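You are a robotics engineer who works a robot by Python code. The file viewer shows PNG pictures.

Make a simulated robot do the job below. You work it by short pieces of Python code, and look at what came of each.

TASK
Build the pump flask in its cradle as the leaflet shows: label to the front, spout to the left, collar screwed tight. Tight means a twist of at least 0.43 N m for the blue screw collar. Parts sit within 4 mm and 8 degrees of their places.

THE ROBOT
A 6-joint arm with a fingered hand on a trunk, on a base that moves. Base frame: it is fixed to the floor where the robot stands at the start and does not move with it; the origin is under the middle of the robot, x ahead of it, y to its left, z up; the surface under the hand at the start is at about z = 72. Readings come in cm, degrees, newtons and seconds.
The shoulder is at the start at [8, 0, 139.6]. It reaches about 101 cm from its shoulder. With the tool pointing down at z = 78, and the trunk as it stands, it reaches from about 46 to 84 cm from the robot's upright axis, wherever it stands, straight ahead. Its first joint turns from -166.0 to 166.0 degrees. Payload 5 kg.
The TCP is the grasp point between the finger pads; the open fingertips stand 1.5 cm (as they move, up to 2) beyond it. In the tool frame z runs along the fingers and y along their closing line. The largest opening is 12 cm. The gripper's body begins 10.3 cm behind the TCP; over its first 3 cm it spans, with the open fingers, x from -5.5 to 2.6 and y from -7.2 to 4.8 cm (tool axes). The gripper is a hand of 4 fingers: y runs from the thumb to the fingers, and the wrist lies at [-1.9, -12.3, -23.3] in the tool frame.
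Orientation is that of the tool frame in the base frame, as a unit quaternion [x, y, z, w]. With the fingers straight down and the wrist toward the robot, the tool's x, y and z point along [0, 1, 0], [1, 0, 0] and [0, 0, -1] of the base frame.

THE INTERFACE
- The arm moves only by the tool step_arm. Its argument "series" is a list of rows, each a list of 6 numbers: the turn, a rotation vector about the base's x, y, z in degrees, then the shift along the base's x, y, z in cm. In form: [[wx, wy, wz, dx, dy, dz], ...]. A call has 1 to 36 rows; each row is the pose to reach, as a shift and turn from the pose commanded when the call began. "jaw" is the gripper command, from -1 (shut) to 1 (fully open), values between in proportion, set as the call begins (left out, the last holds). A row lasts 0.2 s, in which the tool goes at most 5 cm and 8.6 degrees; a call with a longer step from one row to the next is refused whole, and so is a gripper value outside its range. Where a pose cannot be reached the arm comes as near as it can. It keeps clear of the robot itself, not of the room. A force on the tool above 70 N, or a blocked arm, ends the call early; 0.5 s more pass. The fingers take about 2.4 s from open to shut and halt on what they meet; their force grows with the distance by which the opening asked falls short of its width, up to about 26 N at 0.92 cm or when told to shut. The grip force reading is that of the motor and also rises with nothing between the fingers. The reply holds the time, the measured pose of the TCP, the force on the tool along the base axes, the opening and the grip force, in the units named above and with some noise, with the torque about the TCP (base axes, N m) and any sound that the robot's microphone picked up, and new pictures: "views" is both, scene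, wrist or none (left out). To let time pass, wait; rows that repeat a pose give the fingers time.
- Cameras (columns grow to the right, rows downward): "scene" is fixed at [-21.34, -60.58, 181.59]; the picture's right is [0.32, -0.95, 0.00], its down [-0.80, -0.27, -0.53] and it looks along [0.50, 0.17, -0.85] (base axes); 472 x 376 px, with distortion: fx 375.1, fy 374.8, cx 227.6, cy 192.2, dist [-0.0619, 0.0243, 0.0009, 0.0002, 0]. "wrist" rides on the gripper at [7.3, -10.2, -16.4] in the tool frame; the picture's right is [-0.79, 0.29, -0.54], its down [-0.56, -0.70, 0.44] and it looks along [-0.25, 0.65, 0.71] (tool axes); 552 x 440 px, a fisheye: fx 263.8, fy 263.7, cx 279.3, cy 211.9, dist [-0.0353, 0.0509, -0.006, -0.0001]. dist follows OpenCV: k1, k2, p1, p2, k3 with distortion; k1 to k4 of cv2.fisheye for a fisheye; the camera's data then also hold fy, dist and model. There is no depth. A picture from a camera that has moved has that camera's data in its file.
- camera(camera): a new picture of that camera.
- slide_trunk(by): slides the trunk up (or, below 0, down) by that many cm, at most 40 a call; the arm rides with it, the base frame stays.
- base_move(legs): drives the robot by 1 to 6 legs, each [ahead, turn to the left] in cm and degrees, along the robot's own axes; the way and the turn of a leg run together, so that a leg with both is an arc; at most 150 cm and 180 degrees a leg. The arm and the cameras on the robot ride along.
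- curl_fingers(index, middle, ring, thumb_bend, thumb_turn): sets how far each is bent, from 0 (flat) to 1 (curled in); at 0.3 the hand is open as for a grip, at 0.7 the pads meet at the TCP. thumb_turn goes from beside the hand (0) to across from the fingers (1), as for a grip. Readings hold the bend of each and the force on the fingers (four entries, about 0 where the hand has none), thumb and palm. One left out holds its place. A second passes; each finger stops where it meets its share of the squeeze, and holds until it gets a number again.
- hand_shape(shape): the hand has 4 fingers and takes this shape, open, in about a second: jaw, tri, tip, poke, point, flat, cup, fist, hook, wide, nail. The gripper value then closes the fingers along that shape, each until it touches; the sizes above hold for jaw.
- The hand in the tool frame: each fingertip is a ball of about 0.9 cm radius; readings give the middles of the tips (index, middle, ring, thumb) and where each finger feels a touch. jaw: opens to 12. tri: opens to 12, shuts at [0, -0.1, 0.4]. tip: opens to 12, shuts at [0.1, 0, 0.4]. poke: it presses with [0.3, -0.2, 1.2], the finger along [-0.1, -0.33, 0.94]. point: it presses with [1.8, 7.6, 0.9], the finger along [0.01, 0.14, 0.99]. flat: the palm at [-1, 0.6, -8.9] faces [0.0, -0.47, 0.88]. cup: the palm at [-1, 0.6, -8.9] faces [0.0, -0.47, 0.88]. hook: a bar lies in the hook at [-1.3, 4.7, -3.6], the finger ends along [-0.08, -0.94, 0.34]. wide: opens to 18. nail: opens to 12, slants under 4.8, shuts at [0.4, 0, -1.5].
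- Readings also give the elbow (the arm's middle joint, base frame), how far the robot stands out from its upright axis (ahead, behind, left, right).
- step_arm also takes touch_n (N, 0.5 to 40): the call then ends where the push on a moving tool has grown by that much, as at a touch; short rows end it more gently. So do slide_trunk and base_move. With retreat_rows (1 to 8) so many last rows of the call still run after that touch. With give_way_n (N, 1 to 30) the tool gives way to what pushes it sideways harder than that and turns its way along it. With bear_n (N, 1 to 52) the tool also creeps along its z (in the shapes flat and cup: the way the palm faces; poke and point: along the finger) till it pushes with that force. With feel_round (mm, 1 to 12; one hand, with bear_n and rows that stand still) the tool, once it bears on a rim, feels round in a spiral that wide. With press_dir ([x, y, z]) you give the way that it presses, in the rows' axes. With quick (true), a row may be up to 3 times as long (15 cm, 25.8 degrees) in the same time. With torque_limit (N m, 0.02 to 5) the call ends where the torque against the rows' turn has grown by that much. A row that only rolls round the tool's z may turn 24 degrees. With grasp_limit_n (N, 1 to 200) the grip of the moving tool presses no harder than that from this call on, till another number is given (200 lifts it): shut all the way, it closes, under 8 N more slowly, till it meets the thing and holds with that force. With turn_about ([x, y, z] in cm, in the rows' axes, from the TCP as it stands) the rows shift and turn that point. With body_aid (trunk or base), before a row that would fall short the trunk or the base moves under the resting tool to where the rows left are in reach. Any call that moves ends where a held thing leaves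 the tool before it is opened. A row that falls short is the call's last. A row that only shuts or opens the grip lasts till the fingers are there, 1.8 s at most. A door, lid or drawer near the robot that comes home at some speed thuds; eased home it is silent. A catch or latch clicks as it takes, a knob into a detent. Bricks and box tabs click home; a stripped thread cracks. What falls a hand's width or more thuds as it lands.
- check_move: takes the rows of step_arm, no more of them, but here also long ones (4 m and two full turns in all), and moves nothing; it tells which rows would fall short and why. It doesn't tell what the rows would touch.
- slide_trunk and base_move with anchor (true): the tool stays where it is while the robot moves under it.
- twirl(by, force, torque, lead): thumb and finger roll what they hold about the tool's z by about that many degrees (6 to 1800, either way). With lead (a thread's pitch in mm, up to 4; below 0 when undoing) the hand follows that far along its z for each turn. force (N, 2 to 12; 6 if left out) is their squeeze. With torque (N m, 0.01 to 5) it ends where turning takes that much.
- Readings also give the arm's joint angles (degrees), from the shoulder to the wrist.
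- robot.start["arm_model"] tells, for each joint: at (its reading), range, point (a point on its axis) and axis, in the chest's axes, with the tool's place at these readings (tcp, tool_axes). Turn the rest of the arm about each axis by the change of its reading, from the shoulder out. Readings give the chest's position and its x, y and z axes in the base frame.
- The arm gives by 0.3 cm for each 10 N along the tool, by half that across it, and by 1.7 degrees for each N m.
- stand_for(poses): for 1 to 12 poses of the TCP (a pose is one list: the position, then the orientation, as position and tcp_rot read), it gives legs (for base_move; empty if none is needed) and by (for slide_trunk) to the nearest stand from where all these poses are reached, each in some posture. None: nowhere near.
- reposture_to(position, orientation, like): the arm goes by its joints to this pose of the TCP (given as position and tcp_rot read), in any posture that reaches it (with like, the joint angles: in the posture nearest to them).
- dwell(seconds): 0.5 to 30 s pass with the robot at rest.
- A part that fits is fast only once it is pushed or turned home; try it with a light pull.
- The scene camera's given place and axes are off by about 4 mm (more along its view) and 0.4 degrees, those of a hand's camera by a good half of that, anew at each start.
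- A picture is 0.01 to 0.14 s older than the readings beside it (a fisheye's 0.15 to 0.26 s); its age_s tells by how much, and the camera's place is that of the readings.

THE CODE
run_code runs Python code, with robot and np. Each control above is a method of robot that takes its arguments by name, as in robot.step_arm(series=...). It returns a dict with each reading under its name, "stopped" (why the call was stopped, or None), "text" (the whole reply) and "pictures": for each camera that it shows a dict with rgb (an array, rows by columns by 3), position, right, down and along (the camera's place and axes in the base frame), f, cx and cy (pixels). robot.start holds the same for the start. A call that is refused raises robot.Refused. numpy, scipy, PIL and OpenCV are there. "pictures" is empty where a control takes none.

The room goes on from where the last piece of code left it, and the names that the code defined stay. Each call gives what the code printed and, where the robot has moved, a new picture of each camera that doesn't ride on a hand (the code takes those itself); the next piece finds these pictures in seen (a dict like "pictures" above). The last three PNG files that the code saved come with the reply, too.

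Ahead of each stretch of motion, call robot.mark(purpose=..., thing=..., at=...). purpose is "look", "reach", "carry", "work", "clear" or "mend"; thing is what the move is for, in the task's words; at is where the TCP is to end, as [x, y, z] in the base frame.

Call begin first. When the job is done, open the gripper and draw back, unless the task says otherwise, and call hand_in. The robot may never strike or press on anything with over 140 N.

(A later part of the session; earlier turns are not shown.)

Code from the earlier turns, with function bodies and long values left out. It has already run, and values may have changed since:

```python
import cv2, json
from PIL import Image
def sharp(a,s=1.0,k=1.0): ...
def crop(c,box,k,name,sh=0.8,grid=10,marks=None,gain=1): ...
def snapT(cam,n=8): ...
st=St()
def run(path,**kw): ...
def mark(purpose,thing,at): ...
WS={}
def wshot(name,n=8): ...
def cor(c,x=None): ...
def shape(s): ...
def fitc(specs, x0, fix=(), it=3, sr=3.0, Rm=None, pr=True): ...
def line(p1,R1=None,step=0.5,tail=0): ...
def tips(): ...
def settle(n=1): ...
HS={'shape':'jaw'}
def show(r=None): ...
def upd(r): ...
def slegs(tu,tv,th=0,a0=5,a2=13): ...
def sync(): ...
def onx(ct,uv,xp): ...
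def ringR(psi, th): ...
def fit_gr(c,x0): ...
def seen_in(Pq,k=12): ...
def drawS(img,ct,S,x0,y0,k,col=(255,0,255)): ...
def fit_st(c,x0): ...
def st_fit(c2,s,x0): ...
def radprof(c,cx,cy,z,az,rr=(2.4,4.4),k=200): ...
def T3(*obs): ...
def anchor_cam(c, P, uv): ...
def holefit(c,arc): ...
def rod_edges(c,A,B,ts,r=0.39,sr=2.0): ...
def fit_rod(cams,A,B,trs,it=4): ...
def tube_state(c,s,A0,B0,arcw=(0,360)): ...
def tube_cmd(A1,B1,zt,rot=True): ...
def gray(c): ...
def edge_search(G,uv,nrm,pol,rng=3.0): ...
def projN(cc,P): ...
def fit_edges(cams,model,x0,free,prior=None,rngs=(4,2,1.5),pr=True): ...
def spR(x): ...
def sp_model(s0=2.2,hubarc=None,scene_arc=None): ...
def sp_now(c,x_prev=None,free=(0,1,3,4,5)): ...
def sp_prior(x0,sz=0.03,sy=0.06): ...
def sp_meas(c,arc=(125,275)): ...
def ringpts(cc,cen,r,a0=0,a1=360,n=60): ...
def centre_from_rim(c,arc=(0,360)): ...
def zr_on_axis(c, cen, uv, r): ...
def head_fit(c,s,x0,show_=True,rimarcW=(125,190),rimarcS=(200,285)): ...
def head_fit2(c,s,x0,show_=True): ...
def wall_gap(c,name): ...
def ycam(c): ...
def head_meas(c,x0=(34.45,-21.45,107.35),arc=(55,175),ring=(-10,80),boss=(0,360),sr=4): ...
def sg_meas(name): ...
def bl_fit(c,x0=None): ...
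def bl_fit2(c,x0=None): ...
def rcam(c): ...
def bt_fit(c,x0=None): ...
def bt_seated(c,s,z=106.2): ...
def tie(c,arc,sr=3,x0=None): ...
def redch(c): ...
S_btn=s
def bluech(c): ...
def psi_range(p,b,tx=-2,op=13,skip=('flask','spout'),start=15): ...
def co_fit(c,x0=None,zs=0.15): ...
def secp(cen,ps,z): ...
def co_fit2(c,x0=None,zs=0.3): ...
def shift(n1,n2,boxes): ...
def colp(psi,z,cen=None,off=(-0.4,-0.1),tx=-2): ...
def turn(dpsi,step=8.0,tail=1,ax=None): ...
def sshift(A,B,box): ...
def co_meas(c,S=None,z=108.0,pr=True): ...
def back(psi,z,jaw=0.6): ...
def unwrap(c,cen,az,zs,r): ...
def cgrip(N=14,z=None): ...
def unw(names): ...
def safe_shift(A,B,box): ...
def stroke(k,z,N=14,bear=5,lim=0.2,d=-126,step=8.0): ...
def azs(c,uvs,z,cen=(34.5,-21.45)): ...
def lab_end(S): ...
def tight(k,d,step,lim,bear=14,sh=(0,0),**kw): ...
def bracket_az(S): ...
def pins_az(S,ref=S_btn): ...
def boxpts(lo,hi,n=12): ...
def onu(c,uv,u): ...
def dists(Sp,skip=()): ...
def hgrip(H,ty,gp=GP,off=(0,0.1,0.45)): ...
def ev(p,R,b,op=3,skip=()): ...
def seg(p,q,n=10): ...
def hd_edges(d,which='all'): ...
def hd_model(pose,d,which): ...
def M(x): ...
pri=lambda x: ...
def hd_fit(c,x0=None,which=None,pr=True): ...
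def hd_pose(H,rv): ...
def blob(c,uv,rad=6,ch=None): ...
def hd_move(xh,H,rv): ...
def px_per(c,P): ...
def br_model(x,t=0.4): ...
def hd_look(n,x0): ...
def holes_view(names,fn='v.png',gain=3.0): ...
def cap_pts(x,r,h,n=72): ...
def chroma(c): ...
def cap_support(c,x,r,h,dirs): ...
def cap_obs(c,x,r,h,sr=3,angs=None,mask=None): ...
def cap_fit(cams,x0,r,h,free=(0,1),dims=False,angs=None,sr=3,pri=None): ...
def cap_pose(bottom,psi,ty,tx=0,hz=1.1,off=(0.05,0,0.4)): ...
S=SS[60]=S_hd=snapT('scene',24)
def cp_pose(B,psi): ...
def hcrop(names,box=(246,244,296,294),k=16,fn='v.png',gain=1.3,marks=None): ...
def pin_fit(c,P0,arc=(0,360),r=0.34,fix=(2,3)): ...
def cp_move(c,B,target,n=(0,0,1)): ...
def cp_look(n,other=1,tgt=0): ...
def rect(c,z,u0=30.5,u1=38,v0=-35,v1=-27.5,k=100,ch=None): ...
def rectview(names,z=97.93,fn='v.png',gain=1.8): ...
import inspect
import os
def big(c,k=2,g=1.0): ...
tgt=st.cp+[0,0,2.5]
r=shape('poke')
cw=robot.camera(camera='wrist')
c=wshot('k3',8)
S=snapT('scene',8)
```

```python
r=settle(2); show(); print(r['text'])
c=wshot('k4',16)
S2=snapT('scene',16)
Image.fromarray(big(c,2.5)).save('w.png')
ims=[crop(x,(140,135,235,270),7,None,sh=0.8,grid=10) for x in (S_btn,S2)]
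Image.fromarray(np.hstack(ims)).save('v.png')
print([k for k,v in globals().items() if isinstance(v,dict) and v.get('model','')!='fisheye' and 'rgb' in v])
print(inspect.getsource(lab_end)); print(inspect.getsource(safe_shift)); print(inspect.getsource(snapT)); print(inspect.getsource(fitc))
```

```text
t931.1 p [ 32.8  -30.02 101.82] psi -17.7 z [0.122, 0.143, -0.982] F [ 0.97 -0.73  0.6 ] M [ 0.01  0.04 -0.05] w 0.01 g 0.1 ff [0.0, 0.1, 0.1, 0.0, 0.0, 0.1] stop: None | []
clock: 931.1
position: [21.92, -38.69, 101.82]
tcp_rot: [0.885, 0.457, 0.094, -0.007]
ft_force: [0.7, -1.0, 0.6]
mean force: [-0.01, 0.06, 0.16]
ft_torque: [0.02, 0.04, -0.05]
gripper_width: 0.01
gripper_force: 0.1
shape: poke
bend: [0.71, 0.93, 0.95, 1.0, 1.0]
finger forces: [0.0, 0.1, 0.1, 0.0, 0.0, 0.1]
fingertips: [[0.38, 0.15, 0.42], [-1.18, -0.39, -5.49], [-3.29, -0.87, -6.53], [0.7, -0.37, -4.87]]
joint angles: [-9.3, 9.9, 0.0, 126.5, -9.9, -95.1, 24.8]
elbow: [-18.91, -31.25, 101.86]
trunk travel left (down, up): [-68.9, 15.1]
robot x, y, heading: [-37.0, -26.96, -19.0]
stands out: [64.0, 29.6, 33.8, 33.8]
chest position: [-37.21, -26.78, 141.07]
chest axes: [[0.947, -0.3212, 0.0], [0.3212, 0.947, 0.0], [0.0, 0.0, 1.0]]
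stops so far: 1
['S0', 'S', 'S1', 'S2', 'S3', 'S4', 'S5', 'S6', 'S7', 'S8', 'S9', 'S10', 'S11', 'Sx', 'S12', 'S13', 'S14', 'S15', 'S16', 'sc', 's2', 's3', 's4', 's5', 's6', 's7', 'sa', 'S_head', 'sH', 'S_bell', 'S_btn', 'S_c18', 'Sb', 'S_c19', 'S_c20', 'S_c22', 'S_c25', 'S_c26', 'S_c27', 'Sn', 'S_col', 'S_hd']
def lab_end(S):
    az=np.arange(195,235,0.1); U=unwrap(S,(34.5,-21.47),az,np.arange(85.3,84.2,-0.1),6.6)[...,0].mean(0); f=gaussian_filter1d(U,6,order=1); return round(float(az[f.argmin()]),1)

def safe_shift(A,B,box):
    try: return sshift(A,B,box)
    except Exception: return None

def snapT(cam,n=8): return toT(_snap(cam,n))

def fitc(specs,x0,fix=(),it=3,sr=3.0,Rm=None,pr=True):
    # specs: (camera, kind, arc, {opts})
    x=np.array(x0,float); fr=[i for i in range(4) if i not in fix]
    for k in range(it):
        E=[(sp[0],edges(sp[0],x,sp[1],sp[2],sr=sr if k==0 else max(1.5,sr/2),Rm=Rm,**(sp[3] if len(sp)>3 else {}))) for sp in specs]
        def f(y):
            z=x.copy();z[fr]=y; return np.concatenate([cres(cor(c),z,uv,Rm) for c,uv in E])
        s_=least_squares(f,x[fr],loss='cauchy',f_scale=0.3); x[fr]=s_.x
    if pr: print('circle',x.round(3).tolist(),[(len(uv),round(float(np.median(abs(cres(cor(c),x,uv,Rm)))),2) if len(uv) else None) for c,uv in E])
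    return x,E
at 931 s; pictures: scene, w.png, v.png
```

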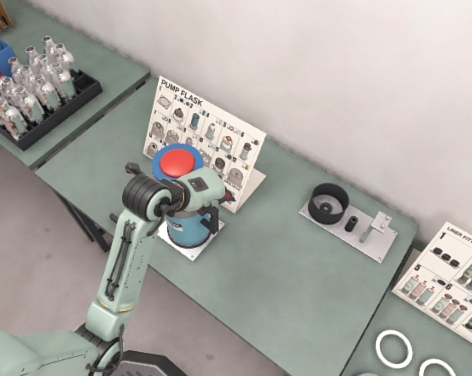

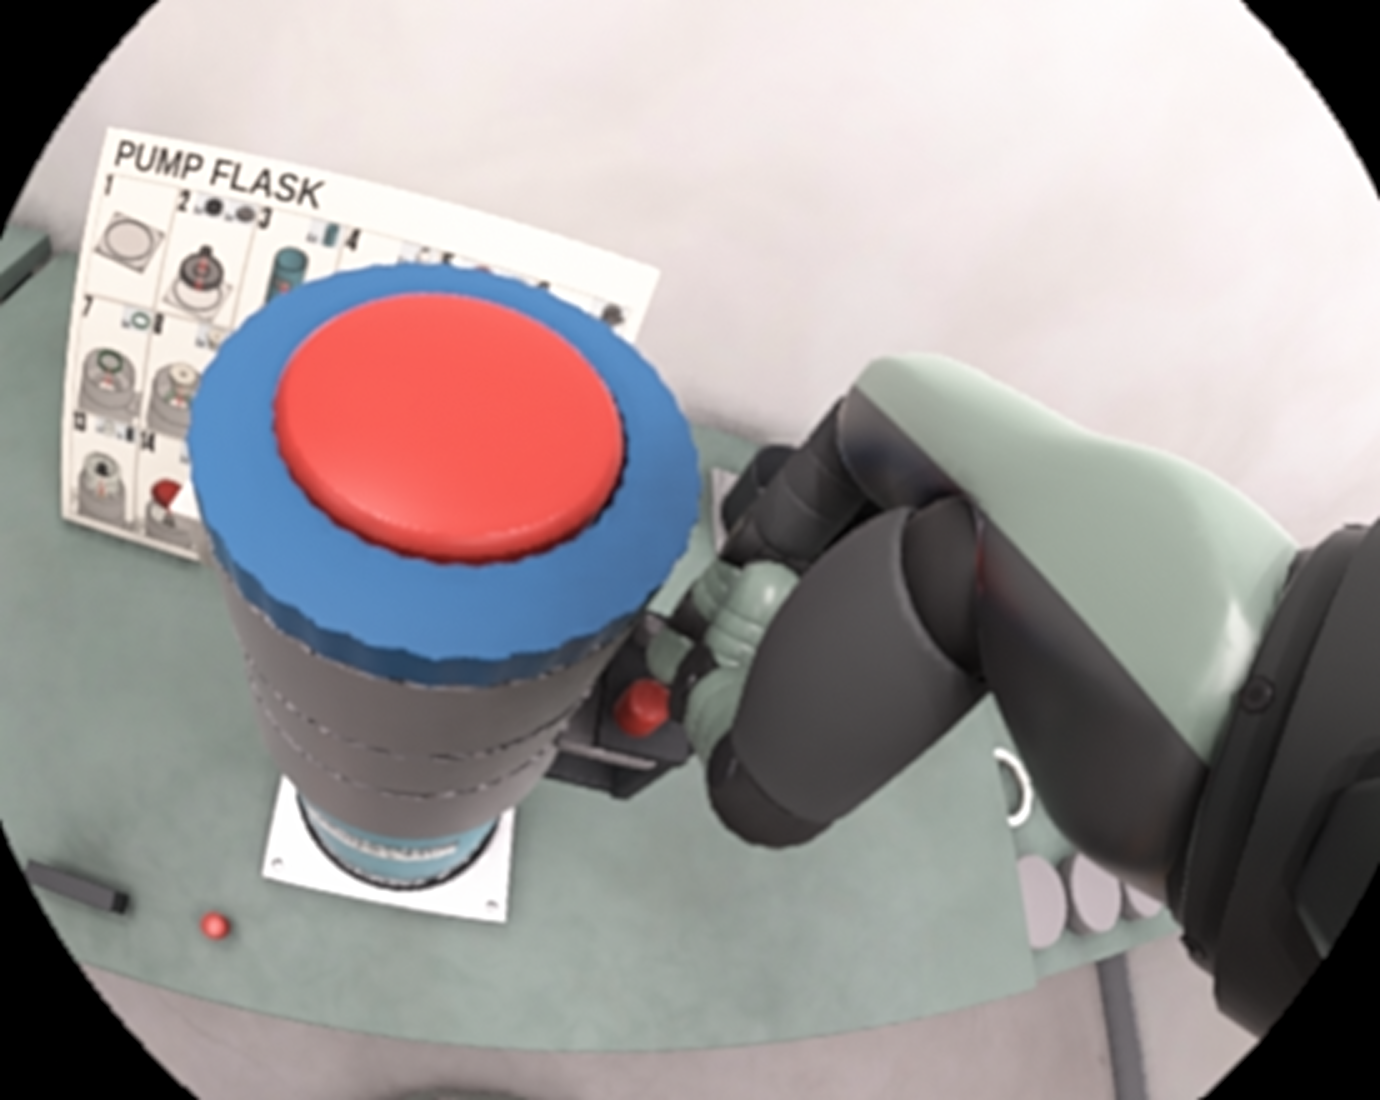

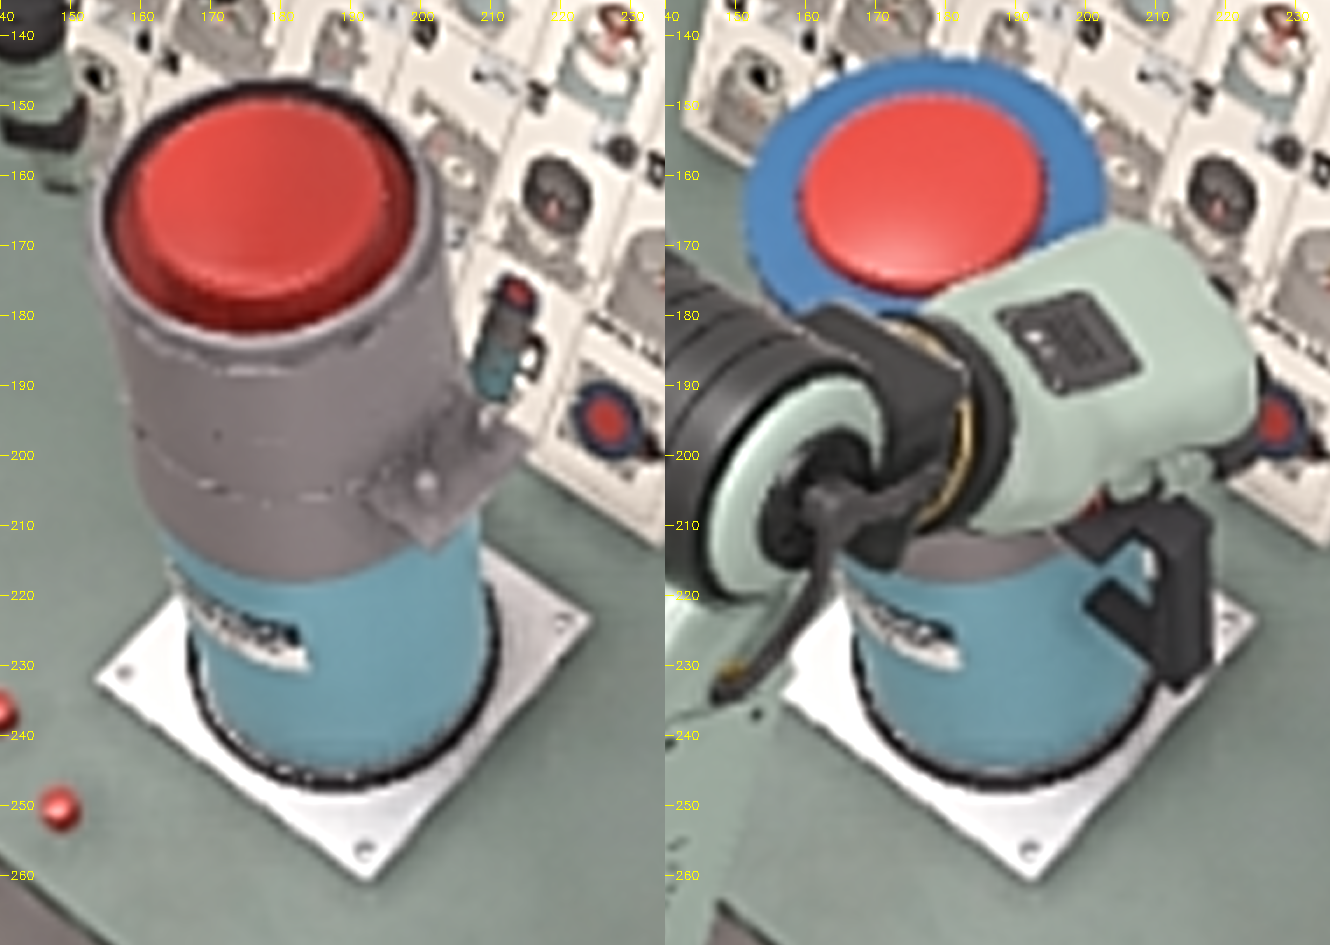

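```python
Sr=S2
print('lab_end',lab_end(S_btn),lab_end(S_hd),lab_end(Sr))
for nm in ('HEARD','LOG','SND','heard'):
    if nm in globals(): print(nm, globals()[nm] if len(str(globals()[nm]))<3000 else len(globals()[nm]))
ims=[crop(cor(WS[n]),(60,90,300,380),3,None,sh=0.8,grid=20,gain=1.2) for n in ('k1','k4')]
Image.fromarray(np.hstack(ims)).save('v.png')
print(WS['k1']['position'],WS['k4']['position'])
hcrop(['k1','k4'],box=(216,240,286,325),k=10,gain=1.6,fn='w.png')
```

```text
lab_end 215.3 228.2 210.8
[ 23.15 -22.33 118.52] [ 23.13 -22.44 118.52]
at 931 s; pictures: v.png, w.png
```

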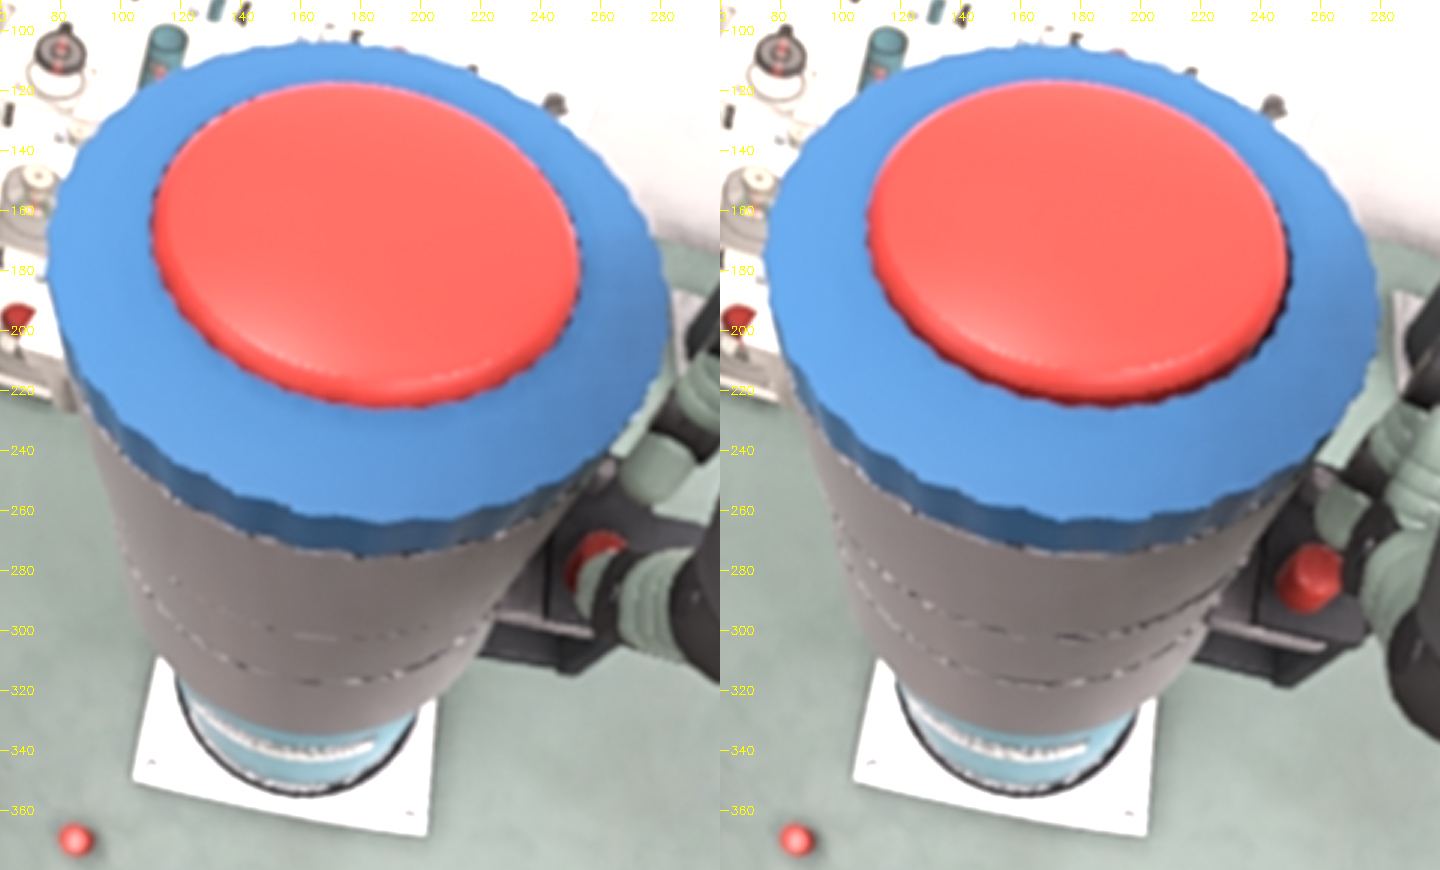

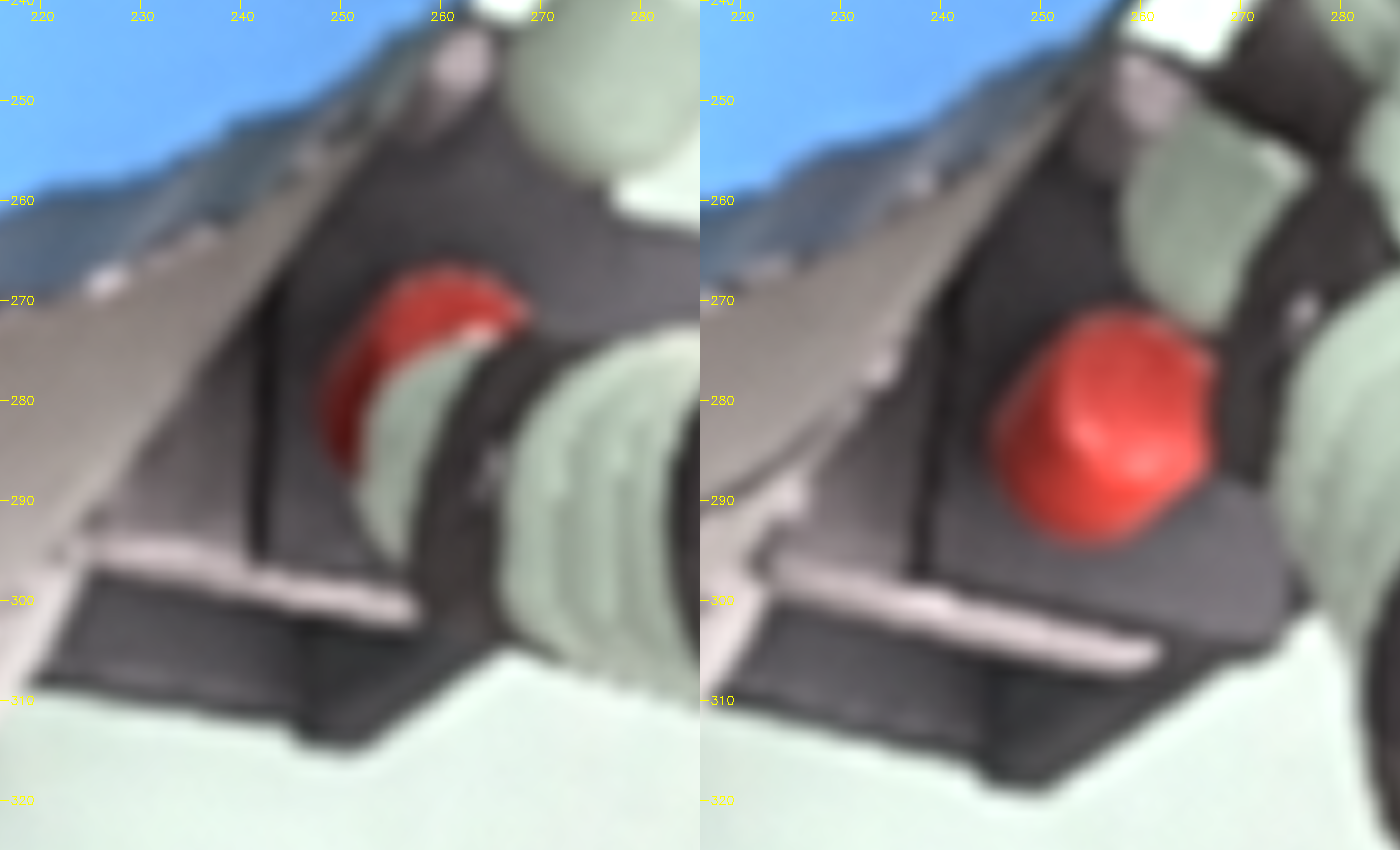

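```python
L=sorted(os.listdir('pics'))
import linecache
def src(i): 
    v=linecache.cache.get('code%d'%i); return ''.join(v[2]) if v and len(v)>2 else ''
import re
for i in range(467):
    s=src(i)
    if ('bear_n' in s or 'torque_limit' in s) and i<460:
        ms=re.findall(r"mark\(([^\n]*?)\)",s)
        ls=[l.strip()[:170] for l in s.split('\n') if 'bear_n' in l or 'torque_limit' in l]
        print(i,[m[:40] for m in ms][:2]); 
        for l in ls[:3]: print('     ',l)
```

```text
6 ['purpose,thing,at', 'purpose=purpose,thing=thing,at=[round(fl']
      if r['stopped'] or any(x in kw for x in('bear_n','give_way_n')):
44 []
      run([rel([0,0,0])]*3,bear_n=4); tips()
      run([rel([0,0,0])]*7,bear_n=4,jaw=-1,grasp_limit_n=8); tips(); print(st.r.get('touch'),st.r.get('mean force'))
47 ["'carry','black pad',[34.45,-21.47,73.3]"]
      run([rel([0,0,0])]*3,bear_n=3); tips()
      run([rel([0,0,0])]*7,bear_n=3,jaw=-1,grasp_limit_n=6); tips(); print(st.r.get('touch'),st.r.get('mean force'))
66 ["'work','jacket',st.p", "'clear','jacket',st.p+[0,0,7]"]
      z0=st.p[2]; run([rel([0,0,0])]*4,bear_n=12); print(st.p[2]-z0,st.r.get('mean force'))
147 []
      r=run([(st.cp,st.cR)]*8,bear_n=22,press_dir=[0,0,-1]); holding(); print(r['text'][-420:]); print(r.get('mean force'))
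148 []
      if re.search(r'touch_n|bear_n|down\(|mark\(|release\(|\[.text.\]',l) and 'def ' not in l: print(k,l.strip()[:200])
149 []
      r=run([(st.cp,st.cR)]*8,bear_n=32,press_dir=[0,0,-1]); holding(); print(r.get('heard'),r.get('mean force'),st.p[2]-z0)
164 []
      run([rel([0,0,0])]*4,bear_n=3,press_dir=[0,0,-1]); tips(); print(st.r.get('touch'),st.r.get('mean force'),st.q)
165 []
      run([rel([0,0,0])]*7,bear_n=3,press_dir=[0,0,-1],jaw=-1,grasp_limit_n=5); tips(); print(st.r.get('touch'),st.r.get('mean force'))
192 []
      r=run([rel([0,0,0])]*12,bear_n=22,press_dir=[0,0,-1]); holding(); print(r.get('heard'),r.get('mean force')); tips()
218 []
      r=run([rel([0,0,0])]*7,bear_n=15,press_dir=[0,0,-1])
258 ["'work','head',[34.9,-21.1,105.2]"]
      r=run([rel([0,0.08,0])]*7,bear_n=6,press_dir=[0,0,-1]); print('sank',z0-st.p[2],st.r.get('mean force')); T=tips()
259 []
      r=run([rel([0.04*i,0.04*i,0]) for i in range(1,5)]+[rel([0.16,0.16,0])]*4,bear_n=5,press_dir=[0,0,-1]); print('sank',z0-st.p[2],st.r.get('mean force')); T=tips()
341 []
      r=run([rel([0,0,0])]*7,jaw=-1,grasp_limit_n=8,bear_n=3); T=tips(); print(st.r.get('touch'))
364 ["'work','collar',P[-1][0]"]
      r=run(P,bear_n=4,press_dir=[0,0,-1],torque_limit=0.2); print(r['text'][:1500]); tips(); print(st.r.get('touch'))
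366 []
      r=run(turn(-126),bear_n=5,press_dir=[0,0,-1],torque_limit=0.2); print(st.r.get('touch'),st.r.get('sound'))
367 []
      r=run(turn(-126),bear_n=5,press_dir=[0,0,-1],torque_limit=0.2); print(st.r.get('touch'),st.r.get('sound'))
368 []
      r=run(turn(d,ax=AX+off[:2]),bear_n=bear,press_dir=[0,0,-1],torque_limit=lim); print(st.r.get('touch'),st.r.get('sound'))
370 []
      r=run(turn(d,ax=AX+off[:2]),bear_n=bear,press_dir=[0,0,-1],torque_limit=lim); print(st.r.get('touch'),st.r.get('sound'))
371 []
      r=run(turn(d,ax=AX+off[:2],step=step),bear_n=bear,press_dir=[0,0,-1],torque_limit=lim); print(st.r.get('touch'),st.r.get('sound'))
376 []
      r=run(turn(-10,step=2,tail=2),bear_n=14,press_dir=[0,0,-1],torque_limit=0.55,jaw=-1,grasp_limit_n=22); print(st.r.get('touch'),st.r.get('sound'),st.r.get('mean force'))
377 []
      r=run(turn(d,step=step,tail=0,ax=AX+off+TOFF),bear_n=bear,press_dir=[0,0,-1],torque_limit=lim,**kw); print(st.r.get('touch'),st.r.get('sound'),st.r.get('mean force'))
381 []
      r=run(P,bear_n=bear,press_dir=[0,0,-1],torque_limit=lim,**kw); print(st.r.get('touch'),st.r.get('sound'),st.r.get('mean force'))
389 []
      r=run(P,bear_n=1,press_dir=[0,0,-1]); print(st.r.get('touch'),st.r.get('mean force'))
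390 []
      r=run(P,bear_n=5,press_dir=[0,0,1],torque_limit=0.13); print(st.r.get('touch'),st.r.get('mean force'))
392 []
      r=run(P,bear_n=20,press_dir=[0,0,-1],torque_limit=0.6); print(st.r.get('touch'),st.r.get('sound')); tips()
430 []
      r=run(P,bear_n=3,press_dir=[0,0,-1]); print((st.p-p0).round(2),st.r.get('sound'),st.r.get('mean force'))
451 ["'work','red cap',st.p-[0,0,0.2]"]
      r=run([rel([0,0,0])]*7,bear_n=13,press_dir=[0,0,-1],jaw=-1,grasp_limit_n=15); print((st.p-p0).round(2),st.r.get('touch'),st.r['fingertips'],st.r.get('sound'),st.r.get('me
at 931 s; pictures: none, as the robot has not moved
```

```python
W=sorted([int(f.split('_')[0]) for f in L if f.endswith('wrist.png')])
print(W[-62:])
```

```text
[5080, 5081, 5095, 5097, 5098, 5099, 5100, 5101, 5102, 5103, 5104, 5105, 5106, 5107, 5108, 5109, 5110, 5111, 5112, 5113, 5116, 5117, 5118, 5119, 5120, 5121, 5122, 5123, 5124, 5125, 5126, 5127, 5128, 5129, 5130, 5131, 5132, 5134, 5135, 5136, 5137, 5138, 5139, 5140, 5141, 5142, 5152, 5153, 5154, 5155, 5156, 5157, 5158, 5159, 5160, 5161, 5162, 5163, 5164, 5165, 5166, 5167]
at 931 s; pictures: none, as the robot has not moved
```

```python
ids=[5116,5117,5118,5119,5120,5121,5122,5124,5126,5128,5130,5132]
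ims=[np.array(Image.open('pics/%d_wrist.png'%i).convert('RGB'))[60:400,40:380] for i in ids]
G=np.vstack([np.hstack(ims[i:i+4]) for i in range(0,12,4)]); Image.fromarray(G).save('v.png')
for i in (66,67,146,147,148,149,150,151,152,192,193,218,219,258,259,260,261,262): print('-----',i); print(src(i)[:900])
```

```text
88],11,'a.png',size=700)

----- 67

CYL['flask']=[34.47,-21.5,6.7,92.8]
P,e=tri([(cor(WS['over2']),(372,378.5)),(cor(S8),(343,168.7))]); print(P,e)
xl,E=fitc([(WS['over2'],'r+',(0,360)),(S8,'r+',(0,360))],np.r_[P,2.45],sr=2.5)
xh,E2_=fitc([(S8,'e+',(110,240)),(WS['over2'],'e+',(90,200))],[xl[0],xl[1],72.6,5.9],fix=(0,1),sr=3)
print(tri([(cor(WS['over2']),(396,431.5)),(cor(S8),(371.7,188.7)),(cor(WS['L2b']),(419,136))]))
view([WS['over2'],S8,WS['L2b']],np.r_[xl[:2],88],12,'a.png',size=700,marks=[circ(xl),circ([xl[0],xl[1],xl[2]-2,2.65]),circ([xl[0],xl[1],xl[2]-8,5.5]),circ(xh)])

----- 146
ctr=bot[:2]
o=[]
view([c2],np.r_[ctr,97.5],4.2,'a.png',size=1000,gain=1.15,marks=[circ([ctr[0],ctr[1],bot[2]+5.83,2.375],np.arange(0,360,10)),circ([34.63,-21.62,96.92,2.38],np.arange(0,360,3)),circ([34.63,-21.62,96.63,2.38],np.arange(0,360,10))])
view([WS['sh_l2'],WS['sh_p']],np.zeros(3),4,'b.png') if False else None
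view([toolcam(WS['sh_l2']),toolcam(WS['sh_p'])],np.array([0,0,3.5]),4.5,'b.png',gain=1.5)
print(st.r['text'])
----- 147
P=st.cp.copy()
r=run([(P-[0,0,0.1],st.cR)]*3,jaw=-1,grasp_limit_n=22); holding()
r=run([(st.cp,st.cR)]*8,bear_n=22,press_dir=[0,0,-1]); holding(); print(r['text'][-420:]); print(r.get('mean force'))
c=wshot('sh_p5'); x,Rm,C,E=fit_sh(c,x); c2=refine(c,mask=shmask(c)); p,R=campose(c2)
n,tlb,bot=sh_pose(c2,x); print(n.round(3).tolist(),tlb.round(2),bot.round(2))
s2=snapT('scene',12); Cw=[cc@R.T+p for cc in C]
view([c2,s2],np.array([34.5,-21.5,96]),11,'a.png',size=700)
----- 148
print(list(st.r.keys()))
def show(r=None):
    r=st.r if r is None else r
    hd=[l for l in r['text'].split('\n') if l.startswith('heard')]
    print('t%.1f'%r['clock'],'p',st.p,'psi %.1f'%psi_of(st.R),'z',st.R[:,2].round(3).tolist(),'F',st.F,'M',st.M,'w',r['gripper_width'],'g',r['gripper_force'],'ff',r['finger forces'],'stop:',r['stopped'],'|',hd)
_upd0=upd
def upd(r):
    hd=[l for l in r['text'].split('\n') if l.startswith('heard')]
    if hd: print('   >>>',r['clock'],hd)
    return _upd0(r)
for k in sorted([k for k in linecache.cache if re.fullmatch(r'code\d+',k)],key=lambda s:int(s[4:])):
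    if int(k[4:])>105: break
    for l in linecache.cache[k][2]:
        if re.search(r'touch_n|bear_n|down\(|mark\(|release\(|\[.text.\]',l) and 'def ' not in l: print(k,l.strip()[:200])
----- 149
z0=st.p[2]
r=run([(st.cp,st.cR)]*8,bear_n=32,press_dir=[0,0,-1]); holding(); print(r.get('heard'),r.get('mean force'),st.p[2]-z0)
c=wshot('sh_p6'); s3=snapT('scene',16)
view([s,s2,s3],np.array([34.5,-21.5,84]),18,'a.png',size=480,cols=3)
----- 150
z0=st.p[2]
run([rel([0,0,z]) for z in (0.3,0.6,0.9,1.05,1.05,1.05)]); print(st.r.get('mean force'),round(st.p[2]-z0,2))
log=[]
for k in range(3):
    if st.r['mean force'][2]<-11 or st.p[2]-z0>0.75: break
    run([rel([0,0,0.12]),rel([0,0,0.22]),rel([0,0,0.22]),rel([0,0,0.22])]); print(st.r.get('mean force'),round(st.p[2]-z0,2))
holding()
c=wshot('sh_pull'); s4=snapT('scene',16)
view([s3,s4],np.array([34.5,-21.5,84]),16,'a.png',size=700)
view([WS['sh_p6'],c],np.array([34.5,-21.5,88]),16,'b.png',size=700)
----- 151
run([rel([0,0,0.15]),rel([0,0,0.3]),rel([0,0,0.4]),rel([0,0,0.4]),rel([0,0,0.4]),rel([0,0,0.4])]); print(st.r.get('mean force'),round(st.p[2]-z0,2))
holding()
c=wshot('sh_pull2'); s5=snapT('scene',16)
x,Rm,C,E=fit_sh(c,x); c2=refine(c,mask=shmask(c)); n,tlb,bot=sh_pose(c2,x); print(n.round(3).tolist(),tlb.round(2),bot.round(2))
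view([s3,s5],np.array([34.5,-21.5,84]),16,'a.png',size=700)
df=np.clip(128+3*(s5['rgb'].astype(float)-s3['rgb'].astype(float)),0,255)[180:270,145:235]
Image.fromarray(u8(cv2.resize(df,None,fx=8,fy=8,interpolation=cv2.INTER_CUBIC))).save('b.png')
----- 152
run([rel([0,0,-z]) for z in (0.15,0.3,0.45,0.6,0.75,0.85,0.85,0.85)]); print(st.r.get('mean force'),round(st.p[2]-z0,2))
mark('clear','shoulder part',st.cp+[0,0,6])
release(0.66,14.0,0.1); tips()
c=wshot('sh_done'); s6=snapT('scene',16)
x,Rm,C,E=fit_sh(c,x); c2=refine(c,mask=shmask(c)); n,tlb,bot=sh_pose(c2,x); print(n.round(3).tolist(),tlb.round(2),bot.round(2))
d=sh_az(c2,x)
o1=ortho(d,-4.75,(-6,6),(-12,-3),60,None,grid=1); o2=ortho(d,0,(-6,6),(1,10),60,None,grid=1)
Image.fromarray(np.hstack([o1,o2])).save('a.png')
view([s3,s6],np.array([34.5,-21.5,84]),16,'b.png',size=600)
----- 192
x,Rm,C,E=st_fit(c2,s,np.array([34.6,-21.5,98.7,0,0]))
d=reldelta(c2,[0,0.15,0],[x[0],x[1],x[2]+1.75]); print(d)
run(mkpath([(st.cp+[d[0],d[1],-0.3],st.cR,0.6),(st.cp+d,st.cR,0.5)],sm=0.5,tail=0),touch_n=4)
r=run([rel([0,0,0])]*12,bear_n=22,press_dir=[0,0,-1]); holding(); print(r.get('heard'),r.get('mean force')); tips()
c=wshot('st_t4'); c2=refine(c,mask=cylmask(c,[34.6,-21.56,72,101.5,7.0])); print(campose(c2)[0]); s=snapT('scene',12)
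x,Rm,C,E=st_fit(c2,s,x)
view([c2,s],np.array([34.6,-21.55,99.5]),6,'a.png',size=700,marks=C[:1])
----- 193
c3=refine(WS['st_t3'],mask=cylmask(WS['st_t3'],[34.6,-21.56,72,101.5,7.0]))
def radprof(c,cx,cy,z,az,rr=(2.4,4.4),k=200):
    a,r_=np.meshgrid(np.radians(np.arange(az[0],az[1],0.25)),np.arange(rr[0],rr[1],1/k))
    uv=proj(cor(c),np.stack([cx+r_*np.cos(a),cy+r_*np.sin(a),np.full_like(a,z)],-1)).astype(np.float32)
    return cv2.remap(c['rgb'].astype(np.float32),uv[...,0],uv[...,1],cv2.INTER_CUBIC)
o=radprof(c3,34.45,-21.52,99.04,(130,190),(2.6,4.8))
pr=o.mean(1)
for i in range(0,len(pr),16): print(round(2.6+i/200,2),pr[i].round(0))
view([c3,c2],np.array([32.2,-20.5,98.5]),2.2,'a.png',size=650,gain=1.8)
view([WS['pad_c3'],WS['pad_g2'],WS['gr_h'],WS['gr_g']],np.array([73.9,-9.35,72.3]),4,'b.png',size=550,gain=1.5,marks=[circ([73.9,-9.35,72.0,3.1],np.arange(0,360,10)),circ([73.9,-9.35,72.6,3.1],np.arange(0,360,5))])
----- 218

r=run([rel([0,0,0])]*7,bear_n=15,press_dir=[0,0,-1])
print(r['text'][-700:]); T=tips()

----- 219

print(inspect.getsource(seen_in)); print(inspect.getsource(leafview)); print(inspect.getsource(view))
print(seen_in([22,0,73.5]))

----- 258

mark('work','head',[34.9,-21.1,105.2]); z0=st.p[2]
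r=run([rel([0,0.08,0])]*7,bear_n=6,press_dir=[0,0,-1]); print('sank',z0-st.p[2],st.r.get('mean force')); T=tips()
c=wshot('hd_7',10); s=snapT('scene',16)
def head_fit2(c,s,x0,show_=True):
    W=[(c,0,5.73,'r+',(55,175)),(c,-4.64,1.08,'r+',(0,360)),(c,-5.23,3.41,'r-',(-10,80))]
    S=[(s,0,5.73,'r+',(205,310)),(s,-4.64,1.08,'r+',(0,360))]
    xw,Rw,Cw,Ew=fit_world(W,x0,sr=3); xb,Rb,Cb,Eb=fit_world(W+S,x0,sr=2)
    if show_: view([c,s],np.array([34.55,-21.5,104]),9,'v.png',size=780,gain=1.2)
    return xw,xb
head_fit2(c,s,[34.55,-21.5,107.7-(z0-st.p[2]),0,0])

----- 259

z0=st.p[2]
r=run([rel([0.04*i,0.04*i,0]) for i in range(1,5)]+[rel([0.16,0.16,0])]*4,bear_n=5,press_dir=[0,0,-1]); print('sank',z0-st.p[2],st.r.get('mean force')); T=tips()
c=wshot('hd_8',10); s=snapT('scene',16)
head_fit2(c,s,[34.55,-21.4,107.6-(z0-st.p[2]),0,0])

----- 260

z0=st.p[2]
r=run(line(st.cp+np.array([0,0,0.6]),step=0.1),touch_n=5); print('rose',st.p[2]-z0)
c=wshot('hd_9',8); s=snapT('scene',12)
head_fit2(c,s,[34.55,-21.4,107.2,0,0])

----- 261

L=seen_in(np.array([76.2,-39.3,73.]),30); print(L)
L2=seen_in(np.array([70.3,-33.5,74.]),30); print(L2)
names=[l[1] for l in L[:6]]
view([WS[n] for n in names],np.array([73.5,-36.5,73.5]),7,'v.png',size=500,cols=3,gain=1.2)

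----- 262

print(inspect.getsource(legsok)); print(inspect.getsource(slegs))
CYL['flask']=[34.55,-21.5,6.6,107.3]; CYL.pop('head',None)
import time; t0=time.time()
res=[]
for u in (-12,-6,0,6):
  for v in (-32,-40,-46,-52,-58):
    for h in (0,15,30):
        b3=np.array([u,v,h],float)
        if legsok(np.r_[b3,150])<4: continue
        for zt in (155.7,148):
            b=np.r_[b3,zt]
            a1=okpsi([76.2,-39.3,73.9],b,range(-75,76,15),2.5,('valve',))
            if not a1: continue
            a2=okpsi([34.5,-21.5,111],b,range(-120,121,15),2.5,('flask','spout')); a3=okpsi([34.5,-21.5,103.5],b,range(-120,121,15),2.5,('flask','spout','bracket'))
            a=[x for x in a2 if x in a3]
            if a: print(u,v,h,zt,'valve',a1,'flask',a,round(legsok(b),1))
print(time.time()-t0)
at 931 s; pictures: v.png
```

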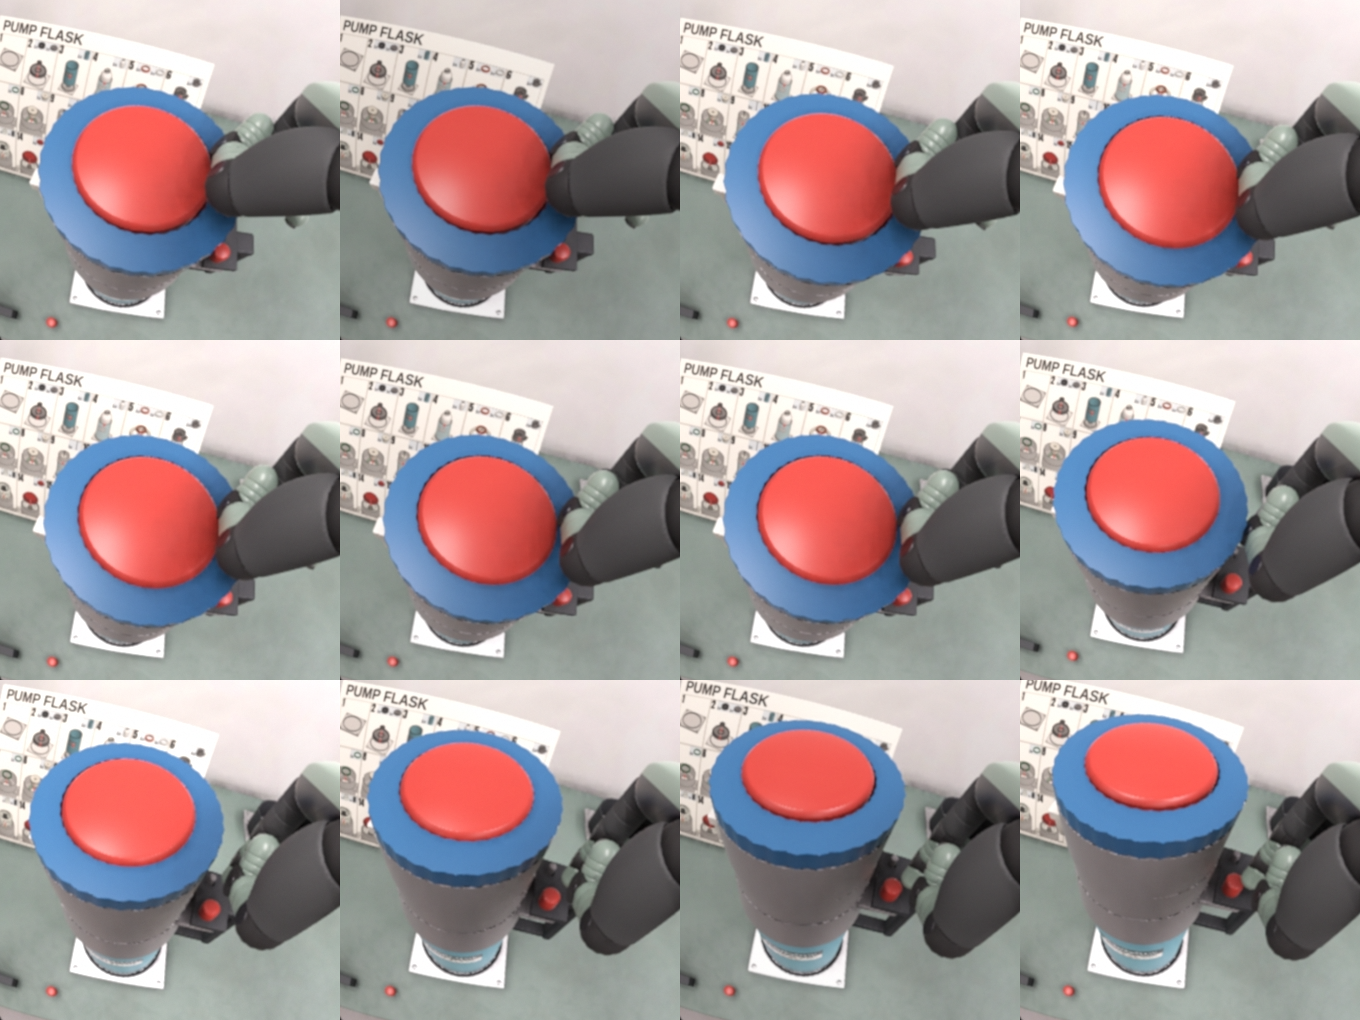

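```python
def fr(i): return np.array(Image.open('pics/%d_wrist.png'%i).convert('RGB')).astype(np.float32)
def zoom(I,box,k,g=1.5):
    x0,y0,x1,y1=box; return np.clip(cv2.resize(sharp(I,1.0,0.6)[y0:y1,x0:x1].astype(np.float32),None,fx=k,fy=k,interpolation=cv2.INTER_CUBIC)*g,0,255).astype(np.uint8)
ids=[5113,5116,5124,5126,5128,5130,5132,5134,5138]
ims=[zoom(fr(i),(80,230,290,380),2.4,1.3) for i in ids]
Image.fromarray(np.vstack([np.hstack(ims[i:i+3]) for i in range(0,9,3)])).save('v.png')
ims=[zoom(WS[n]['rgb'],(90,255,270,365),7,1.4) for n in ('k1','k4')]
Image.fromarray(np.vstack(ims)).save('w.png')
```

```text
at 931 s; pictures: v.png, w.png
```

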